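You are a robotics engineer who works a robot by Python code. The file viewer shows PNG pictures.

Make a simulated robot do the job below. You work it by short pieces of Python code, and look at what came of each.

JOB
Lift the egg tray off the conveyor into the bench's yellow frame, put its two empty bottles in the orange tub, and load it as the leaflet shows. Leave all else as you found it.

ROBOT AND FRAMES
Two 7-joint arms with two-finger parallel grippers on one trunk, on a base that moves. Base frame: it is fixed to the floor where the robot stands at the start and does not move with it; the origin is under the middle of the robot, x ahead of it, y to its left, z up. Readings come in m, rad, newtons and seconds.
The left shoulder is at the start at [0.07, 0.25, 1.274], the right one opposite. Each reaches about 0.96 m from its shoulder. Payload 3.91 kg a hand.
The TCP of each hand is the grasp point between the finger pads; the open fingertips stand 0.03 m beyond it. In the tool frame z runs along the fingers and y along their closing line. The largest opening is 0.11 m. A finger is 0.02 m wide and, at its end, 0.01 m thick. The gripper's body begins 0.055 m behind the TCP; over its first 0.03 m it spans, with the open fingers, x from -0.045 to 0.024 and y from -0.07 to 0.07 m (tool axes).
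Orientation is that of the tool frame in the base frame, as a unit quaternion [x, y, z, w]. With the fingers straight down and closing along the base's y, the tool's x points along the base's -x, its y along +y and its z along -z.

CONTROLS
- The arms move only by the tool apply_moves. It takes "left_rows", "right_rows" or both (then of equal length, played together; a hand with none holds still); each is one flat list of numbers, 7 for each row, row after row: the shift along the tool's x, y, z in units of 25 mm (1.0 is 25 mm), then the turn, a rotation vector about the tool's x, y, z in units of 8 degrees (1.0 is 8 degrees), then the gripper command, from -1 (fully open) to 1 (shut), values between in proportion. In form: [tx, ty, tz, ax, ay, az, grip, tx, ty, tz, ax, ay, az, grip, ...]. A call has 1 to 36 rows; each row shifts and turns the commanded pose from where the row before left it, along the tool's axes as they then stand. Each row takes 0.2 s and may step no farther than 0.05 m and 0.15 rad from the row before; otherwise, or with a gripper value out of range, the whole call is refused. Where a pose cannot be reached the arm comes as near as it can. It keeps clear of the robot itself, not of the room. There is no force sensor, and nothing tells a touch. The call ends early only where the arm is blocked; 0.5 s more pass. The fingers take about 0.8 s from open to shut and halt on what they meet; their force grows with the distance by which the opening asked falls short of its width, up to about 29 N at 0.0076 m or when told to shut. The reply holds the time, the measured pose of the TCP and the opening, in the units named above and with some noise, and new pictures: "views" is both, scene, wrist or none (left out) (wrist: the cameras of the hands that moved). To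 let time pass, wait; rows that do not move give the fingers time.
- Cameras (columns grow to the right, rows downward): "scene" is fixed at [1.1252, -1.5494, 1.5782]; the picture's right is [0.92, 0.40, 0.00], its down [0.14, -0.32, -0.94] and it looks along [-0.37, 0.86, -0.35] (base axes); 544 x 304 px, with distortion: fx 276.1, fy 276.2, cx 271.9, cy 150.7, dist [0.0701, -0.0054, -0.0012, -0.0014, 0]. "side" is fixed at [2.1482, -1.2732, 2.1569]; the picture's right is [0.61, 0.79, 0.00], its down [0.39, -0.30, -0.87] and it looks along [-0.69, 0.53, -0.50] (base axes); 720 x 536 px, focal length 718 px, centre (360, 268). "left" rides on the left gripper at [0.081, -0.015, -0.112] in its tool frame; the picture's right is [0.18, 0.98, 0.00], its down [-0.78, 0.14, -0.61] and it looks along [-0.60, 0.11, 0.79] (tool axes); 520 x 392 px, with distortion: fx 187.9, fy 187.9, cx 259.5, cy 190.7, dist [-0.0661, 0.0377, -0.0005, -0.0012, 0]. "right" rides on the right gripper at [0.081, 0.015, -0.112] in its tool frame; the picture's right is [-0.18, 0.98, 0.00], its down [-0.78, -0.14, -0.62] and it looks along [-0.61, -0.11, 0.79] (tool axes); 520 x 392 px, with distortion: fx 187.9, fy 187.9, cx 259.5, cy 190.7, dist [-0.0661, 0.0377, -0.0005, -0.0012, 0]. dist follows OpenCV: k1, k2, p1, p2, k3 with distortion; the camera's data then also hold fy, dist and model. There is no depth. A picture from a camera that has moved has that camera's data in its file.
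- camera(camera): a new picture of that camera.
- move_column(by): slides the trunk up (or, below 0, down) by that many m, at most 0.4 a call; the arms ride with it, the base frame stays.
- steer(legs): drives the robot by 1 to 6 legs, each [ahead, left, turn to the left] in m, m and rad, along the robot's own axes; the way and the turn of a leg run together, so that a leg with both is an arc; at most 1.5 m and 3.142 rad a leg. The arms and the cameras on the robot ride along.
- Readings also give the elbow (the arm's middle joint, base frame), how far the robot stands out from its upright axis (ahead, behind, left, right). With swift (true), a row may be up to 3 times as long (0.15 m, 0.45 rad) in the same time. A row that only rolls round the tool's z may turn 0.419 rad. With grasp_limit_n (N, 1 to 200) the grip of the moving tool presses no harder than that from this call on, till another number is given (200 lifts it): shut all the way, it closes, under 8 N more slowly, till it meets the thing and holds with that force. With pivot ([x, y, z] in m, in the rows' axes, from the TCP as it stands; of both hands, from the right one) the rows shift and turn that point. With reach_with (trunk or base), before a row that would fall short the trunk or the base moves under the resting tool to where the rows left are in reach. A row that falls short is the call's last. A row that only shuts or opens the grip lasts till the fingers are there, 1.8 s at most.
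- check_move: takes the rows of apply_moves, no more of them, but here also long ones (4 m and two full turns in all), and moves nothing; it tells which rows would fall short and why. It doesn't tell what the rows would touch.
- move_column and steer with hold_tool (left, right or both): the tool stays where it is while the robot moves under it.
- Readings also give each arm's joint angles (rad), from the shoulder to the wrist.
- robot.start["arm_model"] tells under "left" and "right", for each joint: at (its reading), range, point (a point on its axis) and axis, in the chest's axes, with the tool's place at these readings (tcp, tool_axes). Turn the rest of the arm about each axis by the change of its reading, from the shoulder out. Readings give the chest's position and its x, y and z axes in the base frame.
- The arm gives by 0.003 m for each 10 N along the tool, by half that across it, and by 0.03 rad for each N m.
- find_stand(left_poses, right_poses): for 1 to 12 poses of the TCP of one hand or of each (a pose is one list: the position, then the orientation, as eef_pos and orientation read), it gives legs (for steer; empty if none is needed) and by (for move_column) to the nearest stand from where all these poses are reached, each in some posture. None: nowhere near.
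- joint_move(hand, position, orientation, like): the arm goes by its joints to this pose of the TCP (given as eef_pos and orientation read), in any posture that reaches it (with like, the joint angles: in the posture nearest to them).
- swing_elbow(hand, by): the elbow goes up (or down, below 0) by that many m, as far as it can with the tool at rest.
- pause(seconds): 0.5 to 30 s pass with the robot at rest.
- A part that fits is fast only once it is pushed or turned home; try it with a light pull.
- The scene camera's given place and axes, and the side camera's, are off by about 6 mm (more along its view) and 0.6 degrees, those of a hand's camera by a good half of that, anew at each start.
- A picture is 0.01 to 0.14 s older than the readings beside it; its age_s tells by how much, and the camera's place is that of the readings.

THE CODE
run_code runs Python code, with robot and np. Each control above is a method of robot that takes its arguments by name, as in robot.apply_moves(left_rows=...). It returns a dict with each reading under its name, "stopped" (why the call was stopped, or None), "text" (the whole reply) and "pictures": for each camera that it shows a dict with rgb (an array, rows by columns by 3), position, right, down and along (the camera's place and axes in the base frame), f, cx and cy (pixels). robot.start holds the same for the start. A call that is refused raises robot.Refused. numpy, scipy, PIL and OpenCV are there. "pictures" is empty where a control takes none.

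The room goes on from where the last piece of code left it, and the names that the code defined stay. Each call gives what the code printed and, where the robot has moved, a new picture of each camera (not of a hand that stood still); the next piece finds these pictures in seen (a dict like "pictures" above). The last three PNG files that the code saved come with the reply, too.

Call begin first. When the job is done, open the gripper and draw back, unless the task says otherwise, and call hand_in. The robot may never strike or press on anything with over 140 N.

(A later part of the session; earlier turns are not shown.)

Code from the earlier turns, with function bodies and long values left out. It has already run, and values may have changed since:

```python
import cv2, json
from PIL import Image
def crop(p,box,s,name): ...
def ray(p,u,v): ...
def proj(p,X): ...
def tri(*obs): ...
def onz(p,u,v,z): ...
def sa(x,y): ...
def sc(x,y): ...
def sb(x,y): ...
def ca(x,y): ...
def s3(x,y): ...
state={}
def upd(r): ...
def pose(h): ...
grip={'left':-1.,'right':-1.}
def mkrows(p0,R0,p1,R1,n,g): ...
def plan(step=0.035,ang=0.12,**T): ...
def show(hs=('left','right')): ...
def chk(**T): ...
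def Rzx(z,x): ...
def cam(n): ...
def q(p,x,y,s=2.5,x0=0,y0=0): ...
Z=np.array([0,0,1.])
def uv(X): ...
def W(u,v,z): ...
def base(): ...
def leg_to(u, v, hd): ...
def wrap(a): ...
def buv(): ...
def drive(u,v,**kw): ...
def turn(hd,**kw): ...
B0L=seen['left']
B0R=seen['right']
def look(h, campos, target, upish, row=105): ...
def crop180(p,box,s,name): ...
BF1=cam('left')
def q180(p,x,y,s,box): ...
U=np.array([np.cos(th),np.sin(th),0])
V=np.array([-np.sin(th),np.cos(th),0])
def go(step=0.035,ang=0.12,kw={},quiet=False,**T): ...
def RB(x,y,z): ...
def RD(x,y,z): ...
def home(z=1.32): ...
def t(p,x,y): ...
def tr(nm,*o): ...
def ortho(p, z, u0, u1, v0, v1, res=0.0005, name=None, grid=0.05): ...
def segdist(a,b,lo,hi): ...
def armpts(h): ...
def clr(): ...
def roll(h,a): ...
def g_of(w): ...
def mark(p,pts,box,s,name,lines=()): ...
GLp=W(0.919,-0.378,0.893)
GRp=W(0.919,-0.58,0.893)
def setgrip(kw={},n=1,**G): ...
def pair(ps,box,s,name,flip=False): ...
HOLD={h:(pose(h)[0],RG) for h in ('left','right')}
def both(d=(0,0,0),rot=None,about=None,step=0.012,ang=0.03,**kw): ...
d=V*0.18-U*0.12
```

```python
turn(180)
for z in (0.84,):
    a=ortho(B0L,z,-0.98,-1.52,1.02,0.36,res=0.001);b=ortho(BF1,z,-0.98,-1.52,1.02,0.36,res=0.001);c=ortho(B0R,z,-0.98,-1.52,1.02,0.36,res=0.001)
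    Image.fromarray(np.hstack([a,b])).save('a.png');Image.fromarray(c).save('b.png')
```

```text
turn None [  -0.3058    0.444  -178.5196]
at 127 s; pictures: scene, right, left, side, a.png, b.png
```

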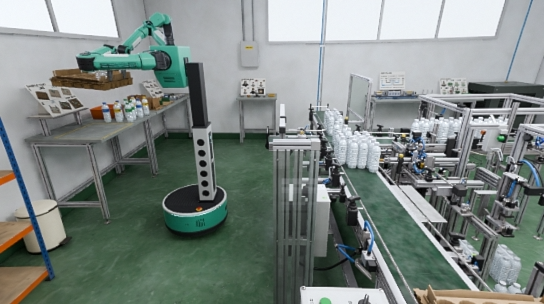

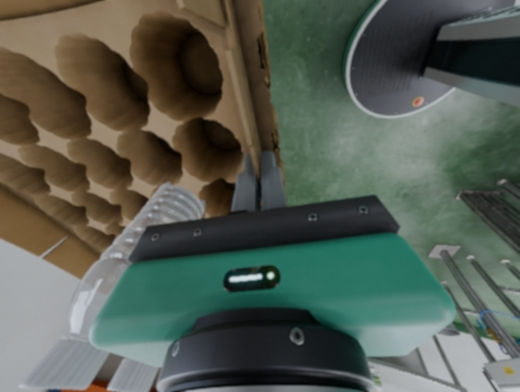

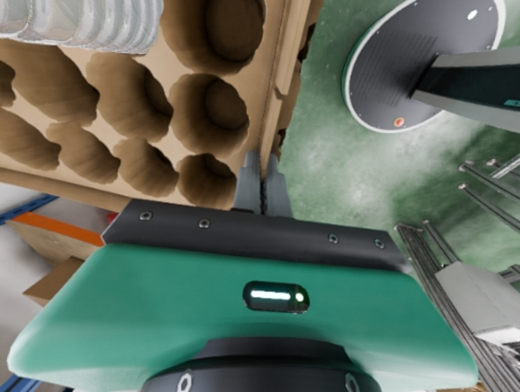

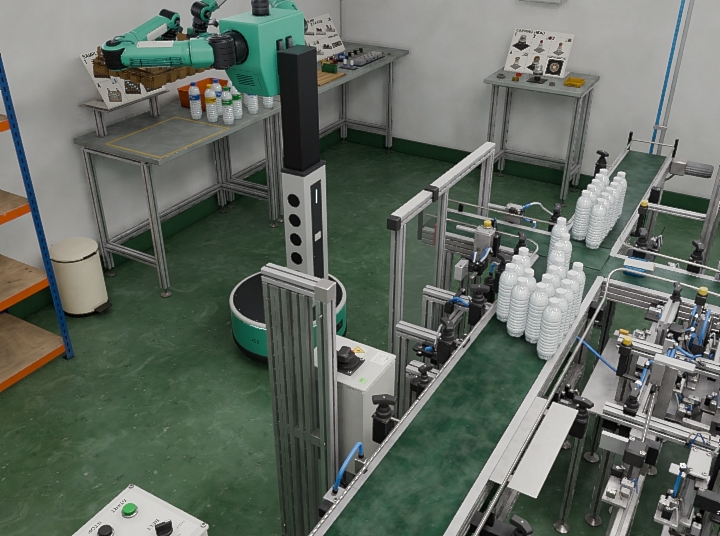

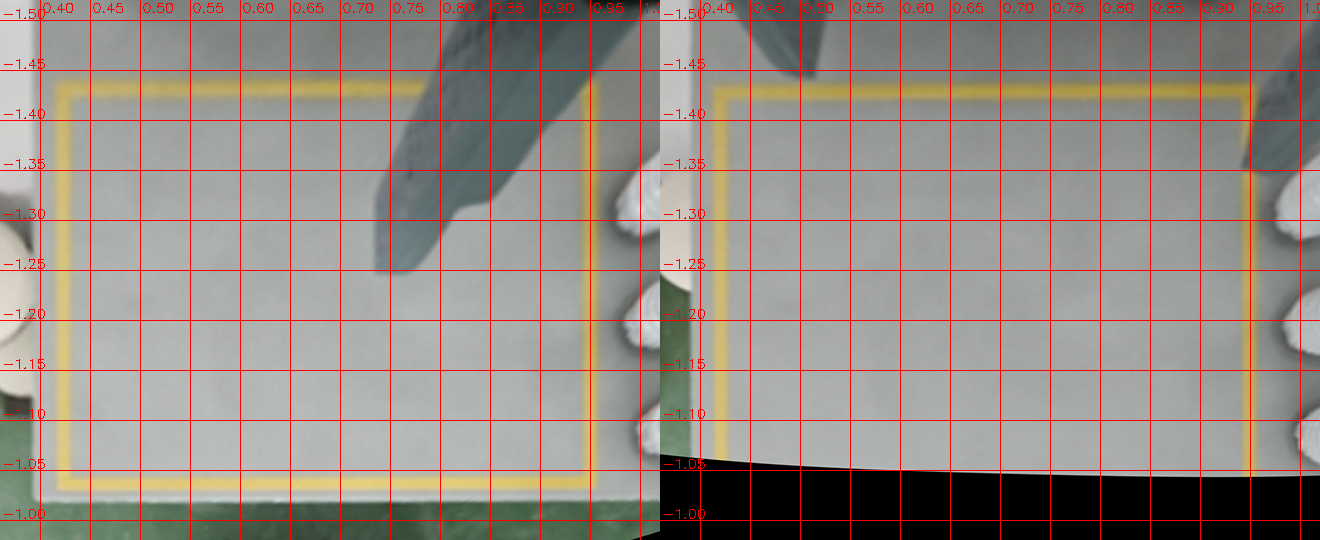

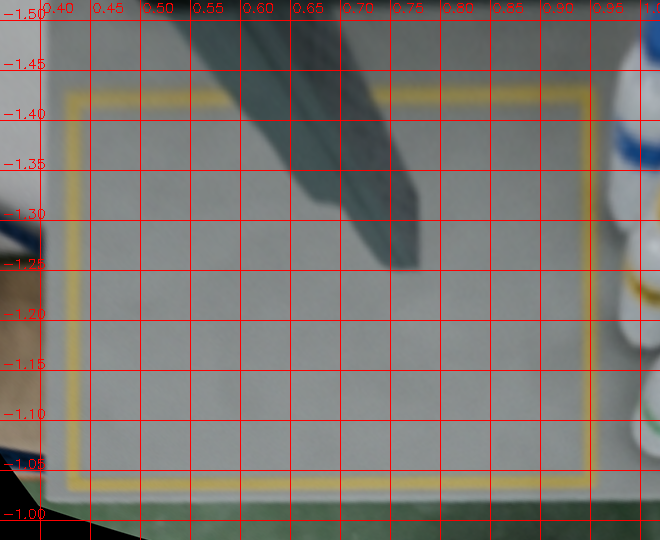

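```python
drive(-0.51,0.68);turn(180)
pl,Rl=pose('left');pr,Rr=pose('right')
print(uv(pl),uv(pr),np.linalg.norm(pl-pr),uv(Rl.apply([0,0,1])),uv(Rr.apply([0,0,1])),uv(Rl.apply([1,0,0])),uv(Rr.apply([1,0,0])))
lean2=np.radians(9.8)
RP=Rzx(-U*np.sin(lean2)-Z*np.cos(lean2),V)
sep=float(np.linalg.norm(GLp-GRp))
PL=W(-1.056,0.559,0.948);PR=PL+V*sep
HOLD={'left':(PL+Z*0.2,RP),'right':(PR+Z*0.2,RP)}
chk(**HOLD);chk(left=(PL,RP),right=(PR,RP))
```

```text
drive None [  -0.5138    0.6811 -178.5196]
turn None [  -0.5063    0.6813 -179.7228]
[-1.0107  0.5722  1.3733] [-1.0085  0.7769  1.3727] 0.20469465063845707 [-0.2249 -0.0016 -0.9744] [-0.2242 -0.0061 -0.9745] [ 0.0035  1.     -0.0025] [ 0.0019  1.     -0.0067]
right hand would fall short: row 2, 3 (row 2: joint 3, 7 at its end (1 is at the shoulder); short by 0.039 m and 0.0 rad; another posture of the arm reaches the last pose; with reach_with the robot looks for a place from which the rows are in reach)
right hand would fall short: row 2, 3, 4, 5 (row 2: joint 3, 7 at its end (1 is at the shoulder); short by 0.087 m and 0.0 rad; another posture of the arm reaches the last pose; with reach_with the robot looks for a place from which the rows are in reach)
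at 131 s; pictures: scene, right, left, side
```

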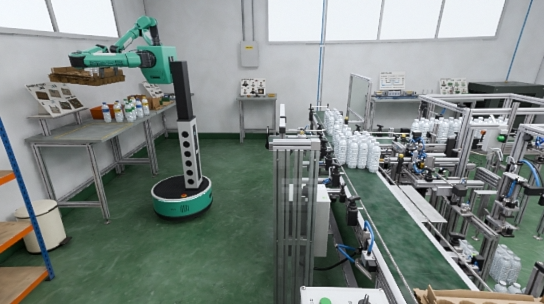

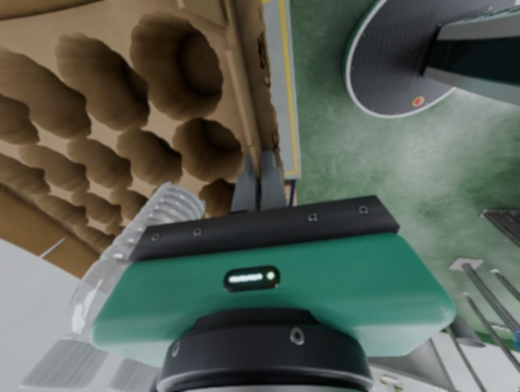

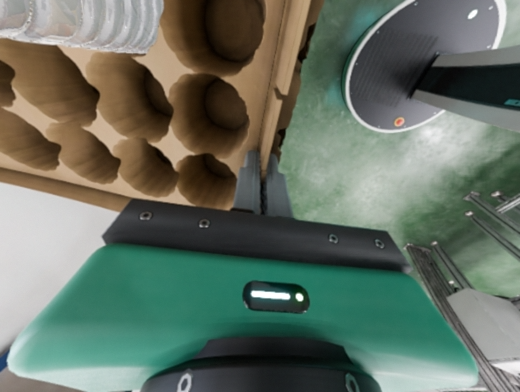

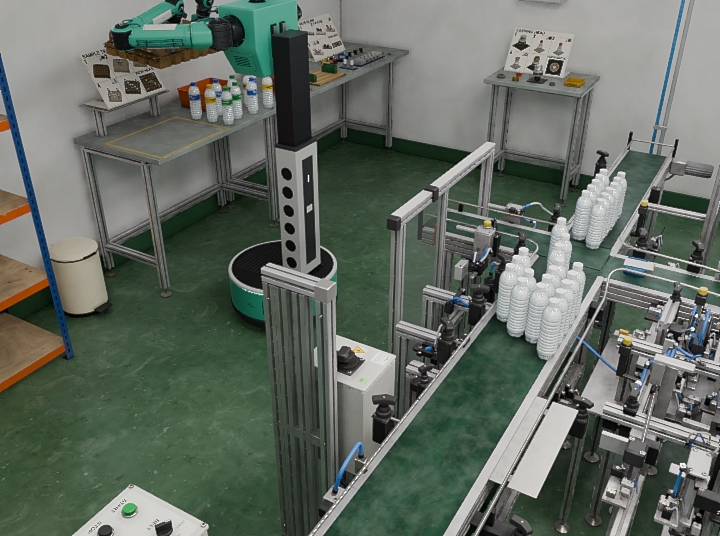

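```python
HOLD={'left':(PL+Z*0.425,RP),'right':(PR+Z*0.425,RP)}
chk(**HOLD)
chk(left=(PL+Z*0.37,RP),right=(PR+Z*0.37,RP))
show()
```

```text
every row is in reach
every row is in reach
left [-1.1495, 0.166, 1.3733] [0.562, 0.819, -0.094, -0.063] open 0.0027 elb [-0.9314, -0.1326, 1.4892] q [1.539, 0.614, -1.346, 2.114, -1.719, 1.742, -0.115]
right [-1.2218, 0.3575, 1.3727] [0.562, 0.82, -0.095, -0.061] open 0.0031 elb [-1.1878, 0.6984, 1.7401] q [2.339, 0.436, -2.251, 2.114, -1.321, 0.972, 3.007]
base [-0.7192, 0.4509, -2.765] chest [-0.7256, 0.4451, 1.4941] out [0.544, 0.29, 0.541, 0.485] t 130.7
at 131 s; pictures: scene, side
```

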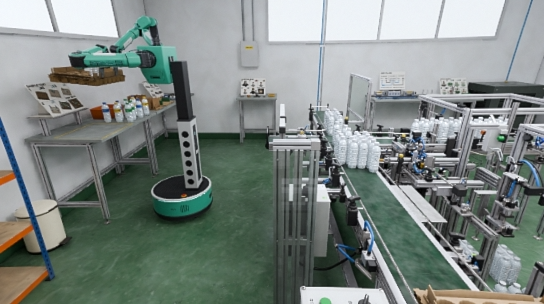

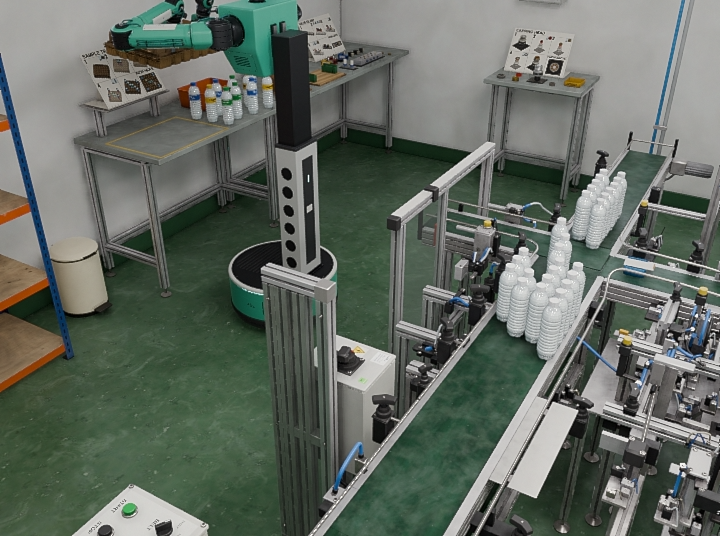

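```python
both(step=0.008,ang=0.015)
upd(robot.move_column(by=-0.30));show()
for h in HOLD: print(uv(pose(h)[0]))
S3=cam('side');C3=cam('scene');crop(S3,(60,30,300,190),5,'a.png');crop(C3,(10,60,170,160),7,'b.png')
```

```text
left at [-1.0548  0.5583  1.3713] err [ 0.0012 -0.0007 -0.0017] 0.37 open 0.0027
right at [-1.0569  0.7627  1.371 ] err [-0.0009  0.0017 -0.002 ] 0.34 open 0.0031
left [-1.1863, 0.1383, 1.0727] [0.561, 0.824, -0.072, -0.048] open 0.0027 elb [-0.9288, -0.1338, 1.1886] q [1.534, 0.621, -1.346, 1.962, -1.696, 1.728, -0.257]
right [-1.2617, 0.3272, 1.0711] [0.561, 0.823, -0.072, -0.047] open 0.0031 elb [-1.2042, 0.6752, 1.4243] q [2.253, 0.393, -2.22, 1.925, -1.227, 1.028, 2.85]
base [-0.7192, 0.4509, -2.765] chest [-0.7247, 0.4456, 1.1962] out [0.593, 0.29, 0.542, 0.468] t 136.6
[-1.055   0.5598  1.0727]
[-1.0567  0.7632  1.0711]
at 137 s; pictures: scene, right, left, side, a.png, b.png
```

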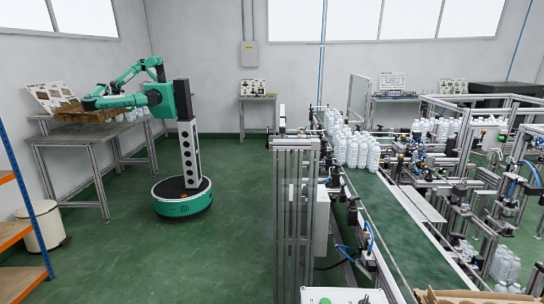

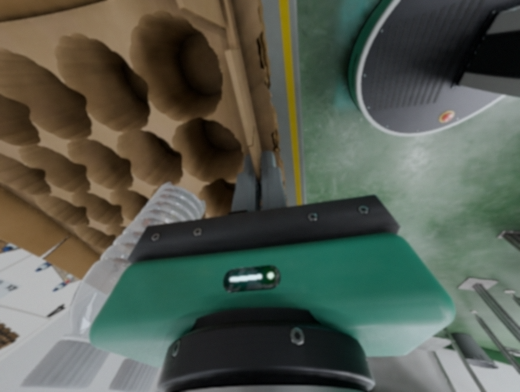

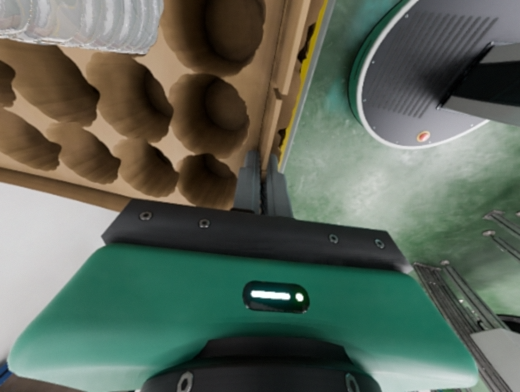

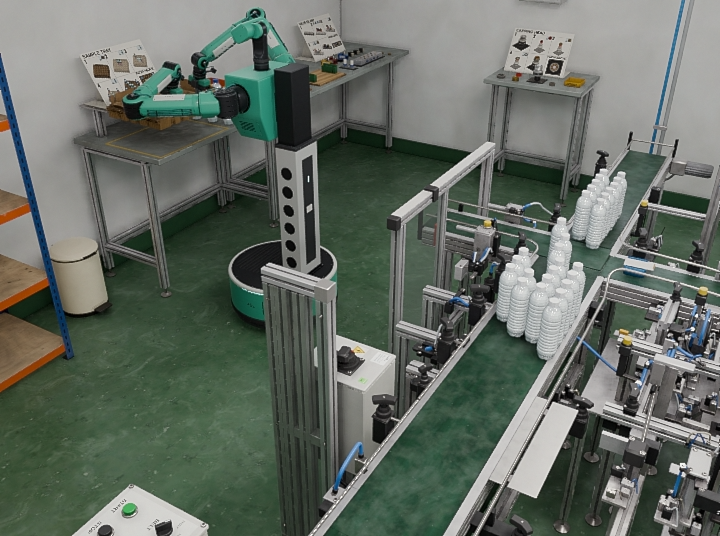

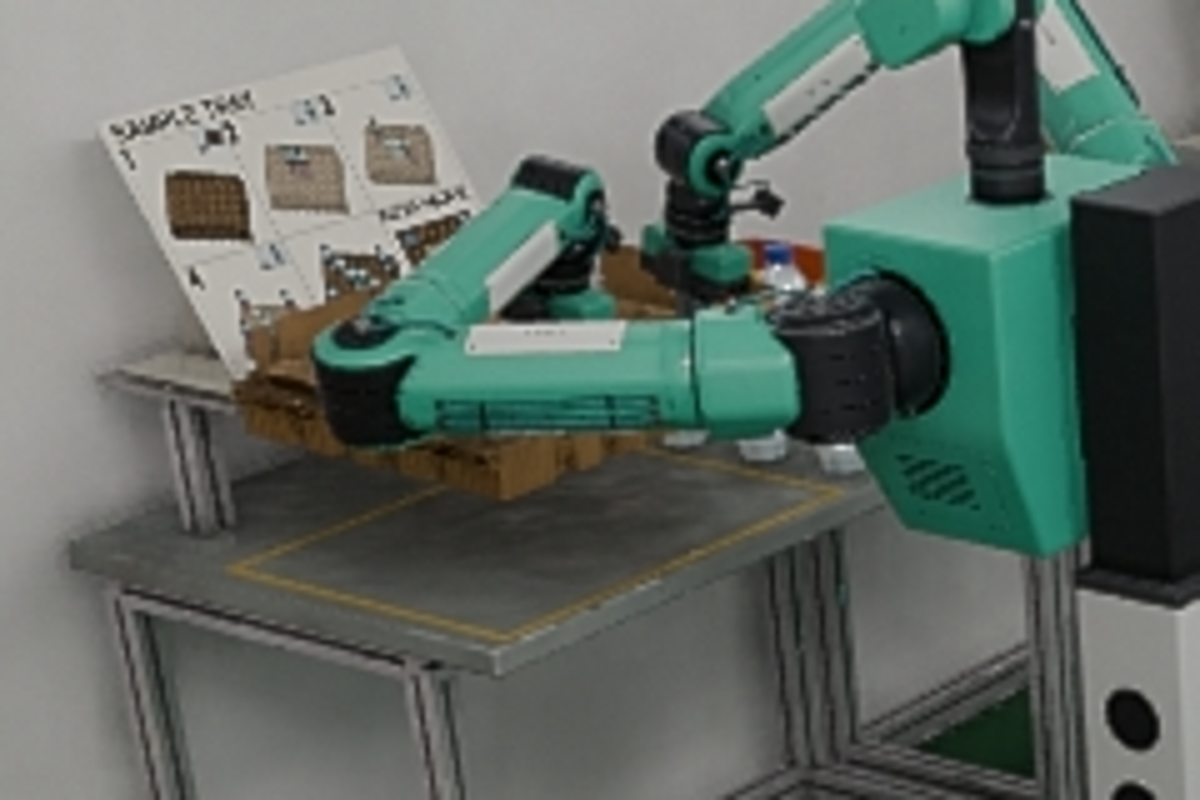

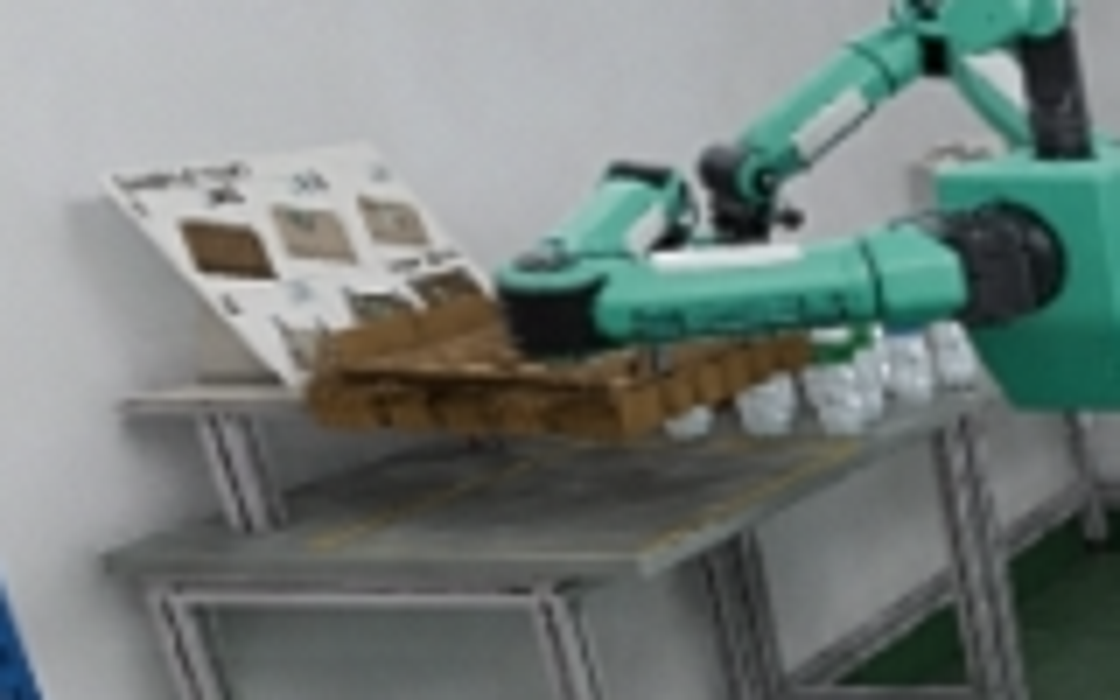

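```python
E1=cam('left');E2=cam('right')
upd(robot.move_column(by=-0.09))
for h in HOLD: print(uv(pose(h)[0]))
E3=cam('left');E4=cam('right')
ims=[ortho(p,0.84,-0.98,-1.10,0.92,0.50,res=0.0005,grid=0.02) for p in (E1,E2,E3,E4)]
Image.fromarray(np.vstack(ims)).save('a.png')
chk(left=(PL-Z*0.01,RP),right=(PR-Z*0.01,RP))
```

```text
[-1.0543  0.5585  0.9827]
[-1.0557  0.763   0.9823]
every row is in reach
at 138 s; pictures: scene, right, left, side, a.png
```

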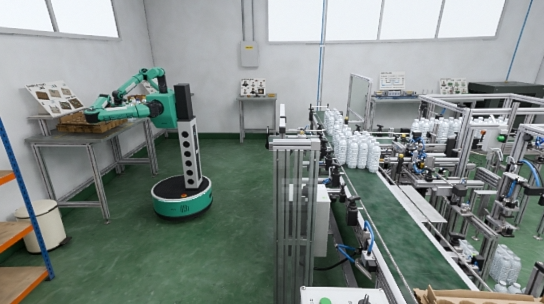

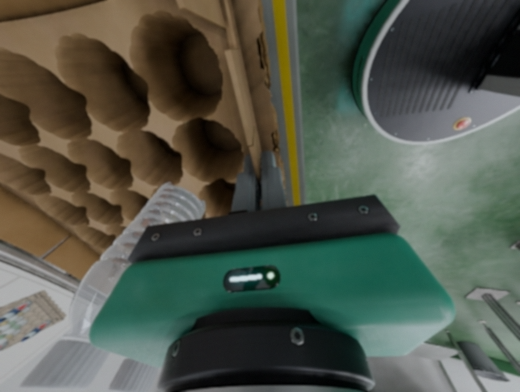

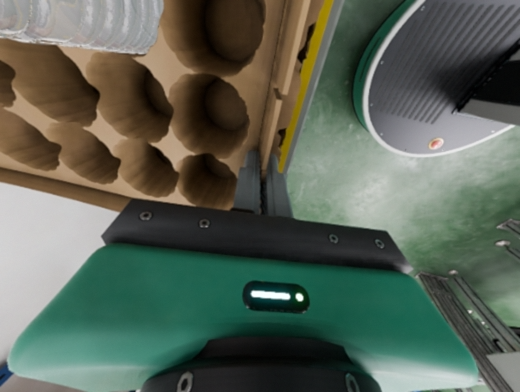

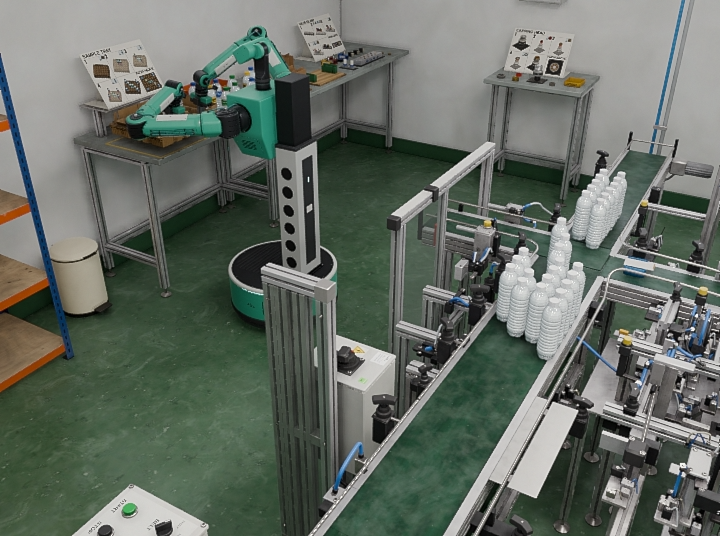

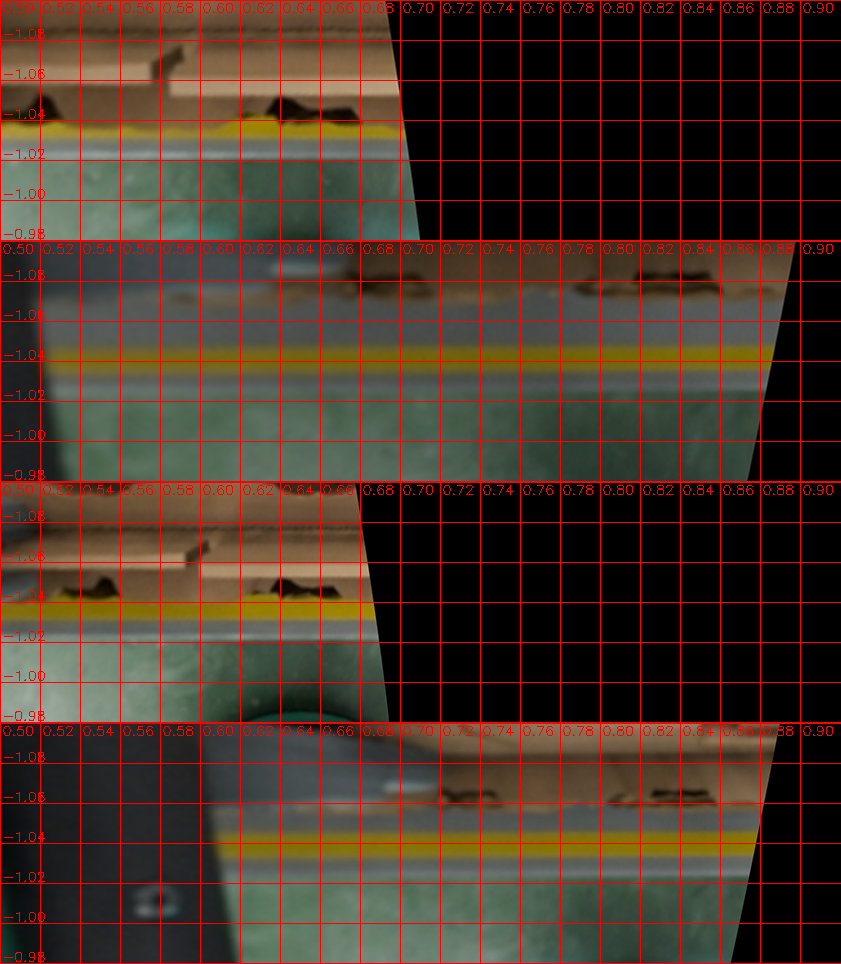

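```python
PL=W(-1.0575,0.559,0.948);PR=PL+V*0.204
HOLD={'left':(PL+Z*0.008,RP),'right':(PR+Z*0.008,RP)}
both(step=0.005);F0=cam('left')
both(-Z*0.005,step=0.0025);F1=cam('left')
both(-Z*0.004,step=0.002);F2=cam('left')
for a,b in ((E3,F0),(F0,F1),(F1,F2)):
    g=lambda p:cv2.cvtColor(np.ascontiguousarray(p['rgb'][50:190,20:250]),cv2.COLOR_RGB2GRAY).astype(np.float32)
    print(cv2.phaseCorrelate(g(a),g(b)))
S3=cam('side');C3=cam('scene');crop(S3,(60,60,260,190),6,'a.png');crop(C3,(10,80,150,160),8,'b.png')
```

```text
left at [-1.0579  0.5592  0.9554] err [-0.0004  0.0002 -0.0006] 0.32 open 0.0027
right at [-1.0576  0.7622  0.9546] err [-0.0001 -0.0008 -0.0014] 0.13 open 0.0031
left at [-1.0587  0.5602  0.9513] err [-0.0012  0.0012  0.0003] 0.37 open 0.0027
right at [-1.0582  0.7623  0.9517] err [-0.0007 -0.0007  0.0007] 0.21 open 0.0031
left at [-1.0562  0.5597  0.9474] err [0.0013 0.0007 0.0004] 0.15 open 0.0027
right at [-1.0571  0.7636  0.947 ] err [0.0004 0.0006 0.    ] 0.26 open 0.0031
((-0.05392148318873069, 0.05778103896945197), 0.9929707231345)
((0.03001176658199256, -0.00994976371600842), 0.9935582311065109)
((0.02240511429924652, 0.024511573294574873), 0.9978776075221875)
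at 142 s; pictures: scene, right, left, side, a.png, b.png
```

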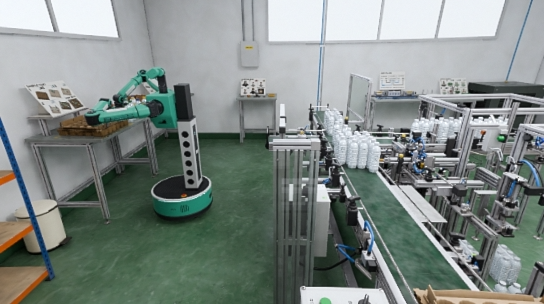

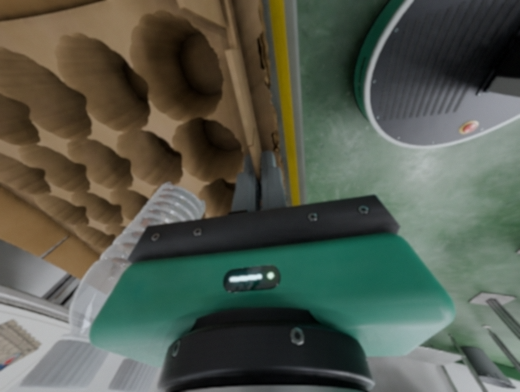

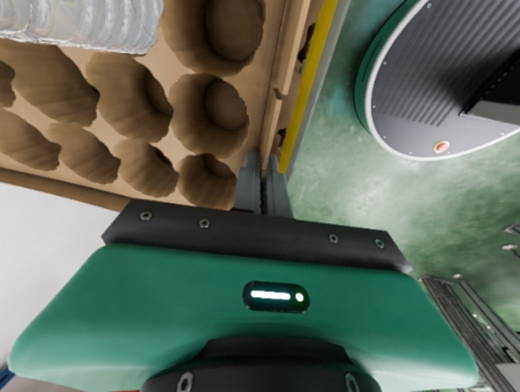

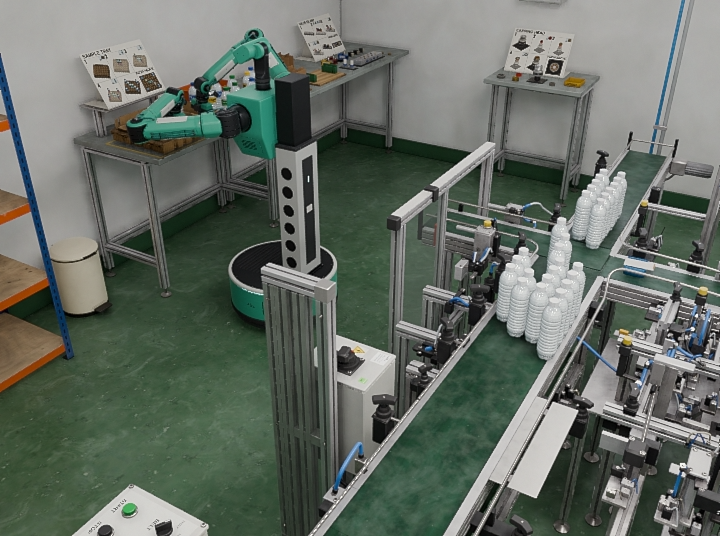

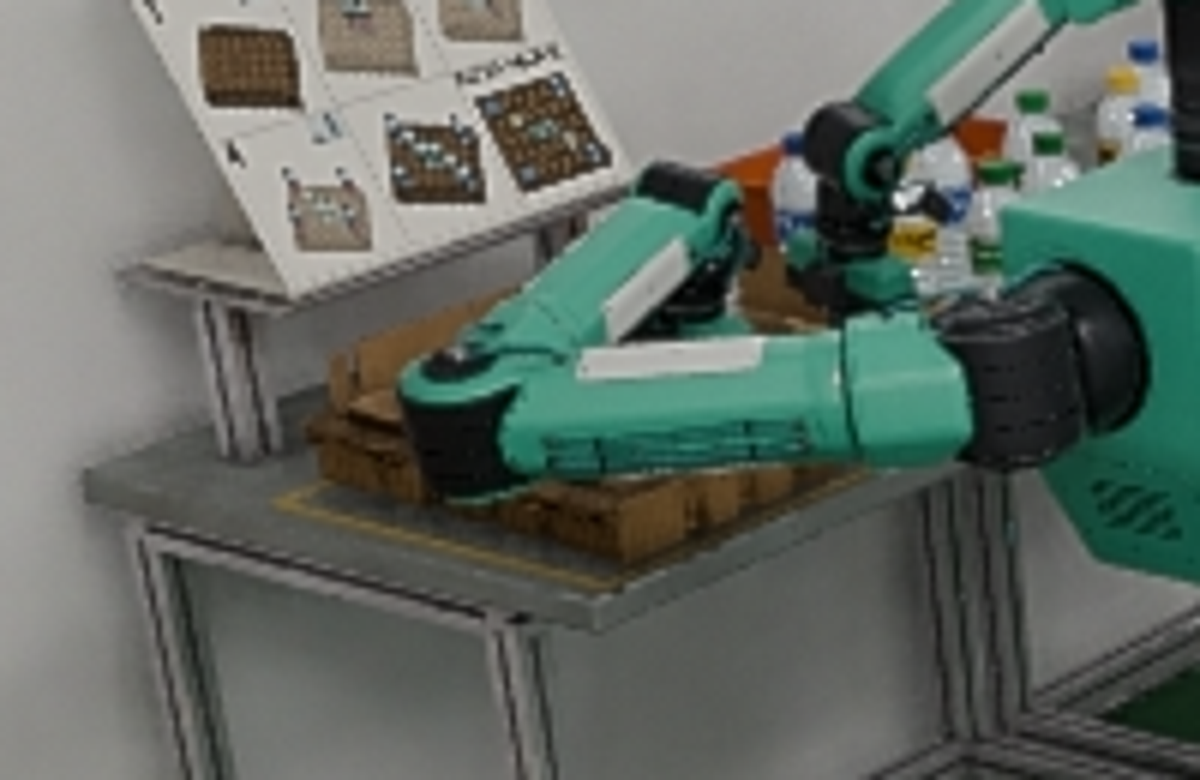

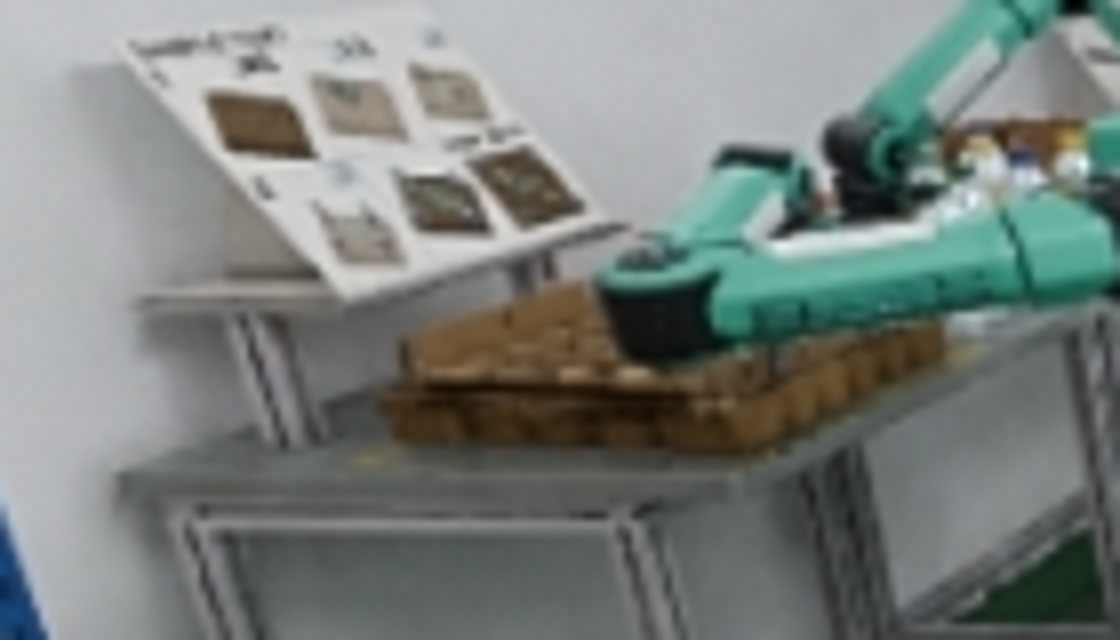

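```python
prev=F2
for i in range(4):
    both(-Z*0.003,step=0.003);p=cam('left')
    sh=cv2.phaseCorrelate(g(F0),g(p));lag=np.mean([pose(h)[0][2]-HOLD[h][0][2] for h in HOLD]);print(sh,lag)
    if lag>0.0013 or np.hypot(*sh[0])>0.35: break
C3=cam('scene');crop(C3,(10,80,150,160),8,'b.png')
```

```text
left at [-1.057   0.5594  0.9438] err [ 0.0005  0.0004 -0.0002] 0.2 open 0.0027
right at [-1.0572  0.7622  0.9438] err [ 0.0003 -0.0008 -0.0002] 0.15 open 0.0031
((0.059278446840309584, 0.0037884850910074874), 0.9904149929682414) -0.00019999999999997797
left at [-1.0565  0.5595  0.9436] err [0.001  0.0005 0.0026] 0.24 open 0.0027
right at [-1.0584  0.7625  0.9426] err [-0.0009 -0.0005  0.0016] 0.4 open 0.0031
((0.1523386719937463, -0.030869170833497606), 0.9938119919211776) 0.0021000000000000463
at 143 s; pictures: scene, right, left, side, b.png
```

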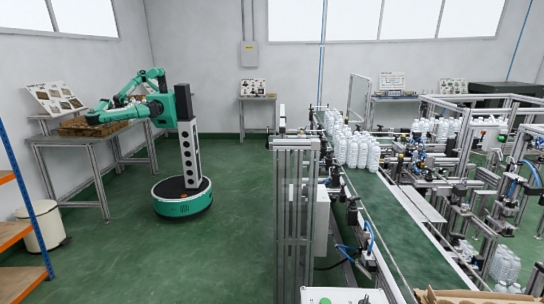

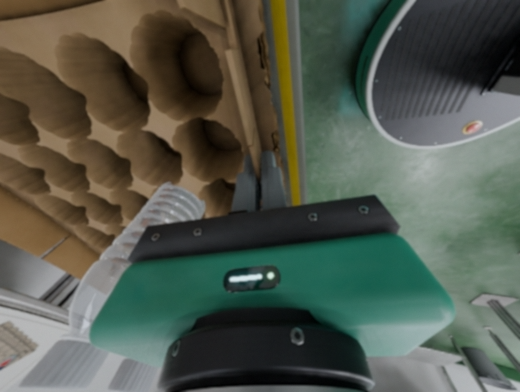

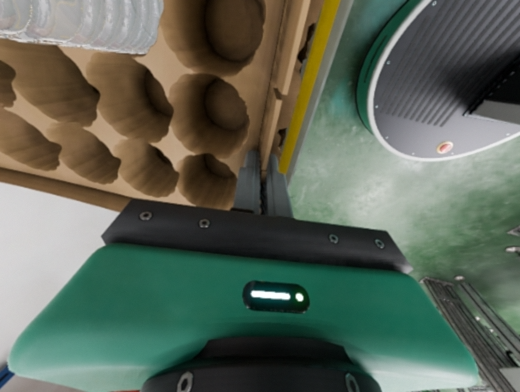

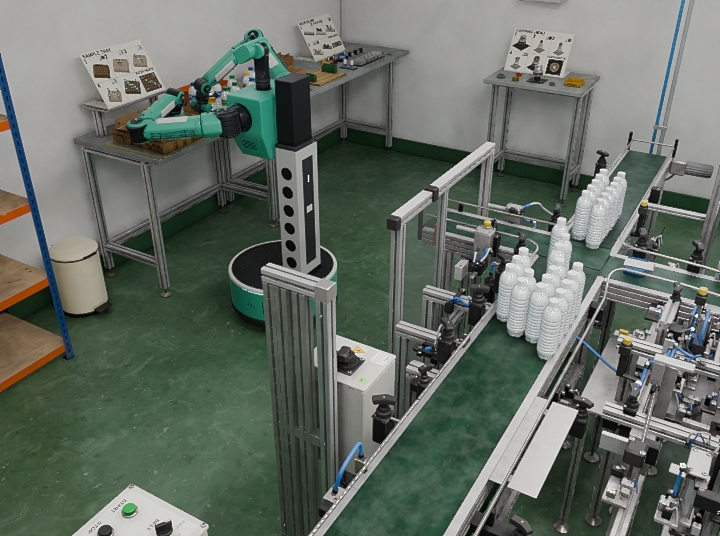

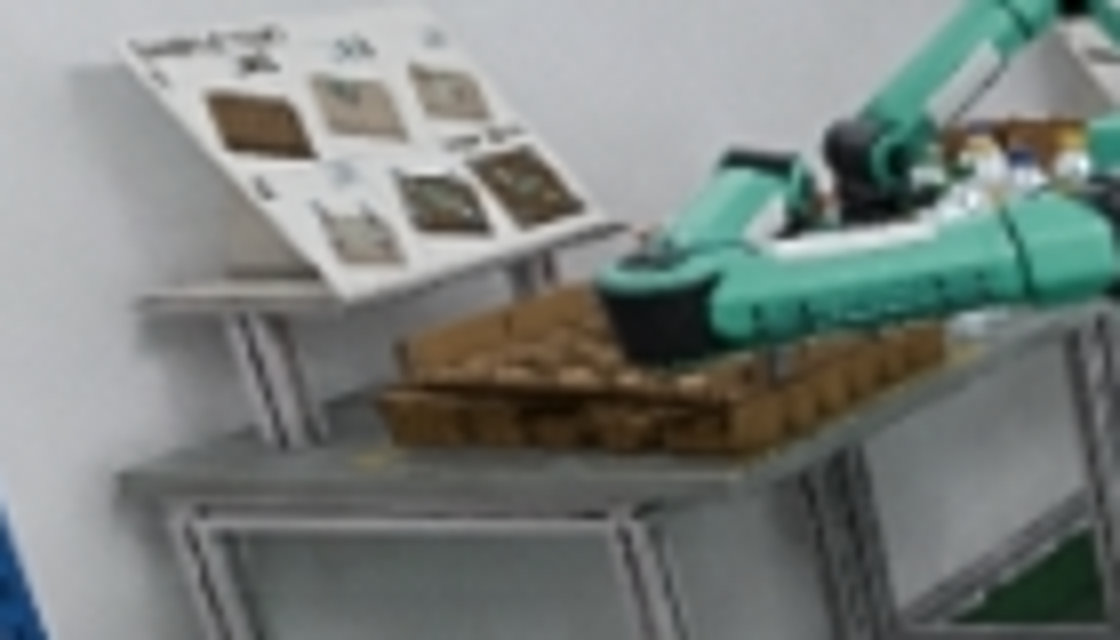

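```python
setgrip(left=g_of(0.008),right=g_of(0.008),n=2)
setgrip(left=g_of(0.026),right=g_of(0.026),n=2)
zp=RP.apply([0,0,1])
go(step=0.012,**{h:(pose(h)[0]-zp*0.06,RP) for h in ('left','right')})
upd(robot.move_column(by=0.30));show()
```

```text
left open 0.0076 [-1.0574  0.5592  0.942 ]
right open 0.0074 [-1.0558  0.7627  0.9403]
left open 0.0255 [-1.0575  0.5613  0.9389]
right open 0.0258 [-1.0557  0.7627  0.9404]
left at [-1.047   0.5609  0.9993] err [ 0.0003 -0.0003  0.0013] 0.2 open 0.0255
right at [-1.0468  0.764   0.9992] err [-0.0013  0.0014 -0.0003] 0.45 open 0.0258
left [-1.18, 0.1412, 1.2977] [0.562, 0.823, -0.069, -0.048] open 0.0255 elb [-0.9281, -0.1351, 1.4064] q [1.559, 0.618, -1.326, 1.97, -1.658, 1.752, -0.246]
right [-1.2522, 0.331, 1.2982] [0.561, 0.823, -0.068, -0.051] open 0.0258 elb [-1.1966, 0.6823, 1.6431] q [2.29, 0.401, -2.204, 1.943, -1.199, 1.061, 2.852]
base [-0.7192, 0.4509, -2.765] chest [-0.7258, 0.4452, 1.4045] out [0.586, 0.29, 0.542, 0.471] t 151.2
at 151 s; pictures: scene, right, left, side
```

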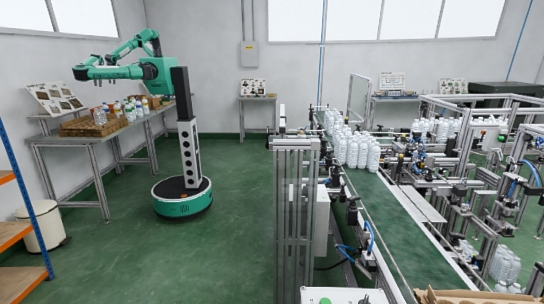

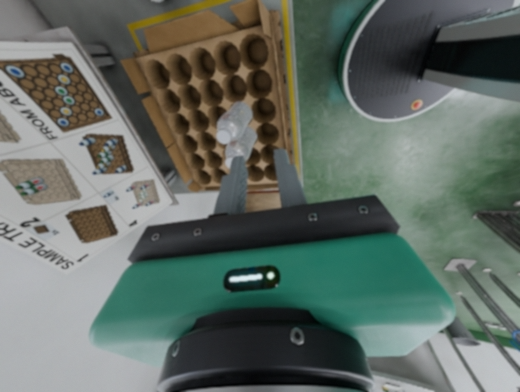

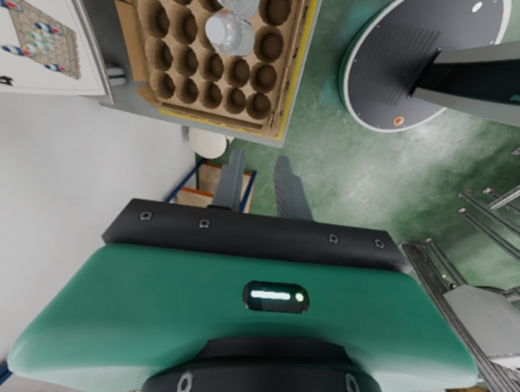

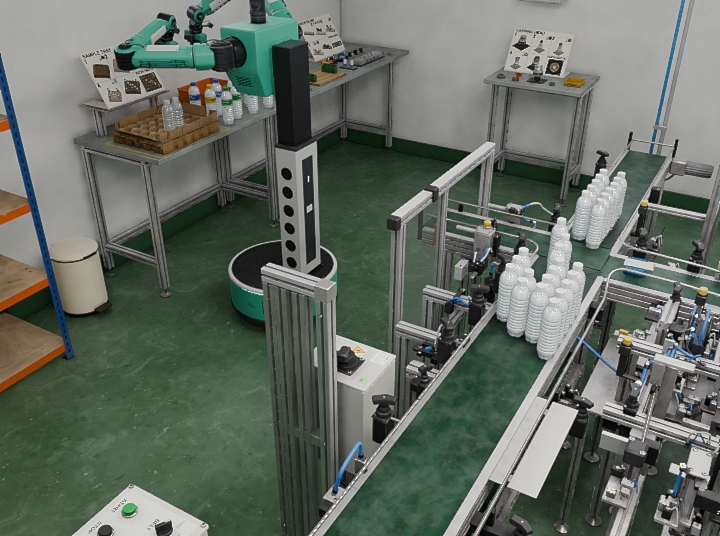

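```python
RDn=Rzx(-Z,U)
go(right=(W(-1.05,0.95,1.32),Rzx(-Z,V)))
roll('right',-np.radians(270))
grip['left']=grip['right']=-1.
upd(robot.swing_elbow(hand='right',by=-0.25));show(['right'])
go(right=(W(-0.97,1.05,1.32),RDn))
drive(-0.66,0.80)
T=look('left',W(-1.16,0.68,1.45),W(-1.20,0.68,0.84),U,row=95)
print(uv(T[0]));go(left=T);show()
N1=cam('left');crop180(N1,(60,0,460,230),3.4,'a.png')
```

```text
right at [-1.0508  0.9508  1.3207] err [-0.0008  0.0008  0.0007] 0.44 open 0.0258
["right joints allow a turn about the tool's z of: [5.411, -0.698]"]
right [-1.323, 0.5047, 1.3207] [0.983, 0.185, -0.002, 0.007] open 0.0258 elb [-1.2308, 0.8296, 1.3507] q [1.346, 0.866, -0.974, 1.911, -1.571, 2.004, -2.138]
base [-0.7192, 0.4509, -2.765] chest [-0.7263, 0.447, 1.4038] out [0.596, 0.29, 0.541, 0.63] t 158.8
right at [-0.9711  1.0492  1.3209] err [-0.0011 -0.0008  0.0009] 0.37 open 0.1094
drive None [ -0.6591   0.7977 179.8188]
[-1.2272  0.6804  1.3283]
left at [-1.2256  0.6793  1.33  ] err [ 0.0016 -0.0011  0.0017] 0.13 open 0.1096
left [-1.3886, 0.1877, 1.33] [0.994, 0.095, 0.06, -0.018] open 0.1096 elb [-1.1319, -0.065, 1.4547] q [1.672, 0.56, -1.44, 1.7, -1.344, 1.789, -2.143]
right [-1.4714, 0.6816, 1.3204] [0.983, 0.185, 0.0, -0.003] open 0.1094 elb [-1.331, 1.0087, 1.4057] q [1.424, 1.255, -1.121, 2.112, -1.454, 1.864, -2.278]
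base [-0.9036, 0.5037, -2.773] chest [-0.912, 0.502, 1.417] out [0.643, 0.29, 0.518, 0.705] t 166.5
at 167 s; pictures: scene, right, left, side, a.png
```

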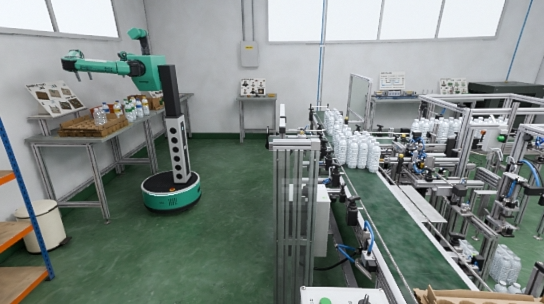

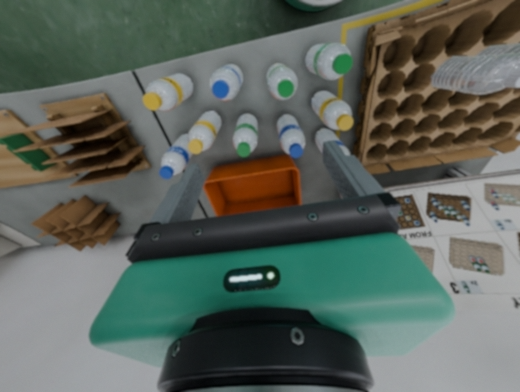

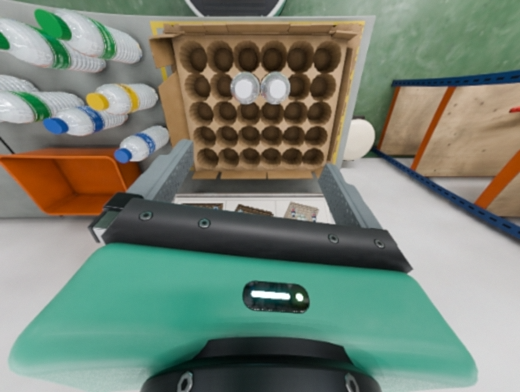

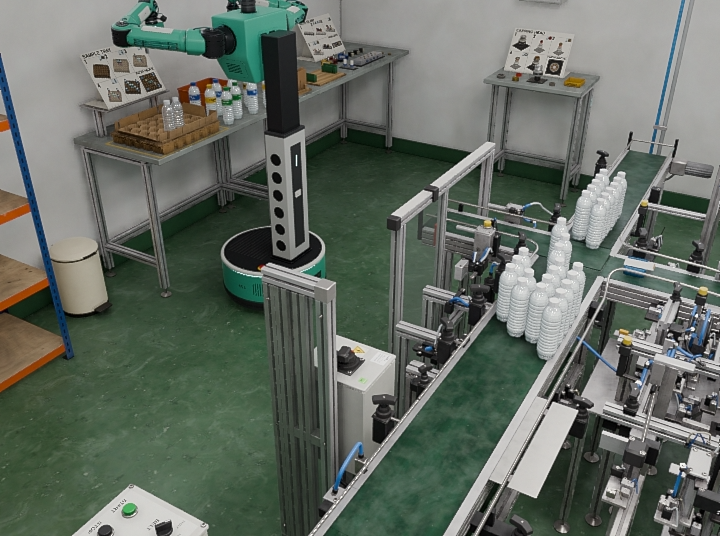

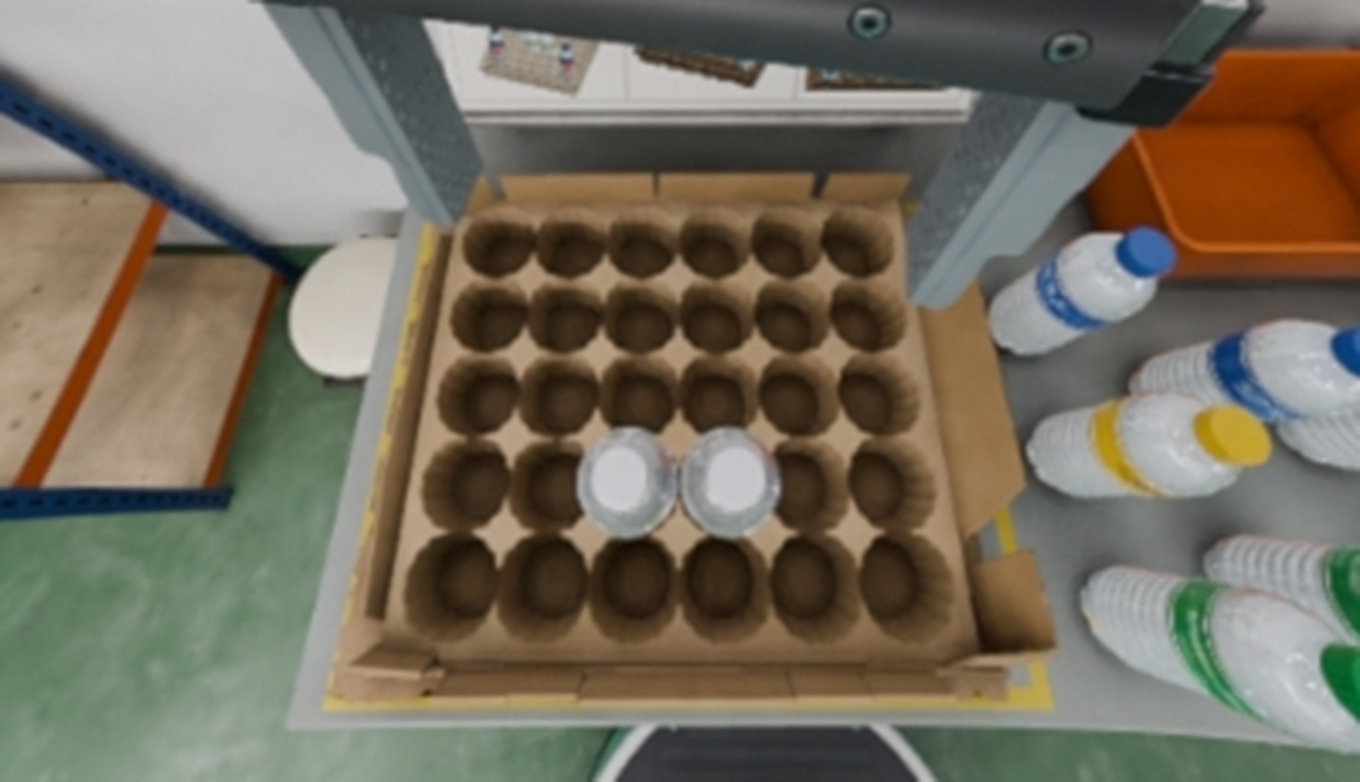

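```python
go(right=(W(-1.0,1.25,1.32),RDn))
T=look('left',W(-1.33,0.72,1.42),W(-1.28,0.72,0.84),U,row=110)
print(uv(T[0]));go(left=T);N2=cam('left');crop180(N2,(60,0,460,230),3.4,'a.png')
T=look('left',W(-1.16,0.80,1.42),W(-1.25,0.80,0.84),U,row=110)
go(left=T);N3=cam('left')
drive(-0.66,1.10);N4=cam('left');crop180(N4,(0,0,520,230),2.6,'b.png')
drive(-0.66,1.32);N5=cam('left');crop180(N5,(0,0,520,230),2.6,'c.png')
```

```text
right at [-0.9978  1.2496  1.3212] err [ 0.0022 -0.0004  0.0012] 0.15 open 0.1094
[-1.3694  0.7204  1.2867]
left at [-1.3732  0.7207  1.2839] err [-0.0038  0.0004 -0.0028] 0.28 open 0.1096
left at [-1.2273  0.8016  1.3033] err [0.0027 0.0012 0.0035] 0.33 open 0.1096
drive None [ -0.6649   1.1012 179.9907]
drive None [  -0.6632    1.3154 -179.8374]
at 178 s; pictures: scene, right, left, side, a.png, b.png, c.png
```

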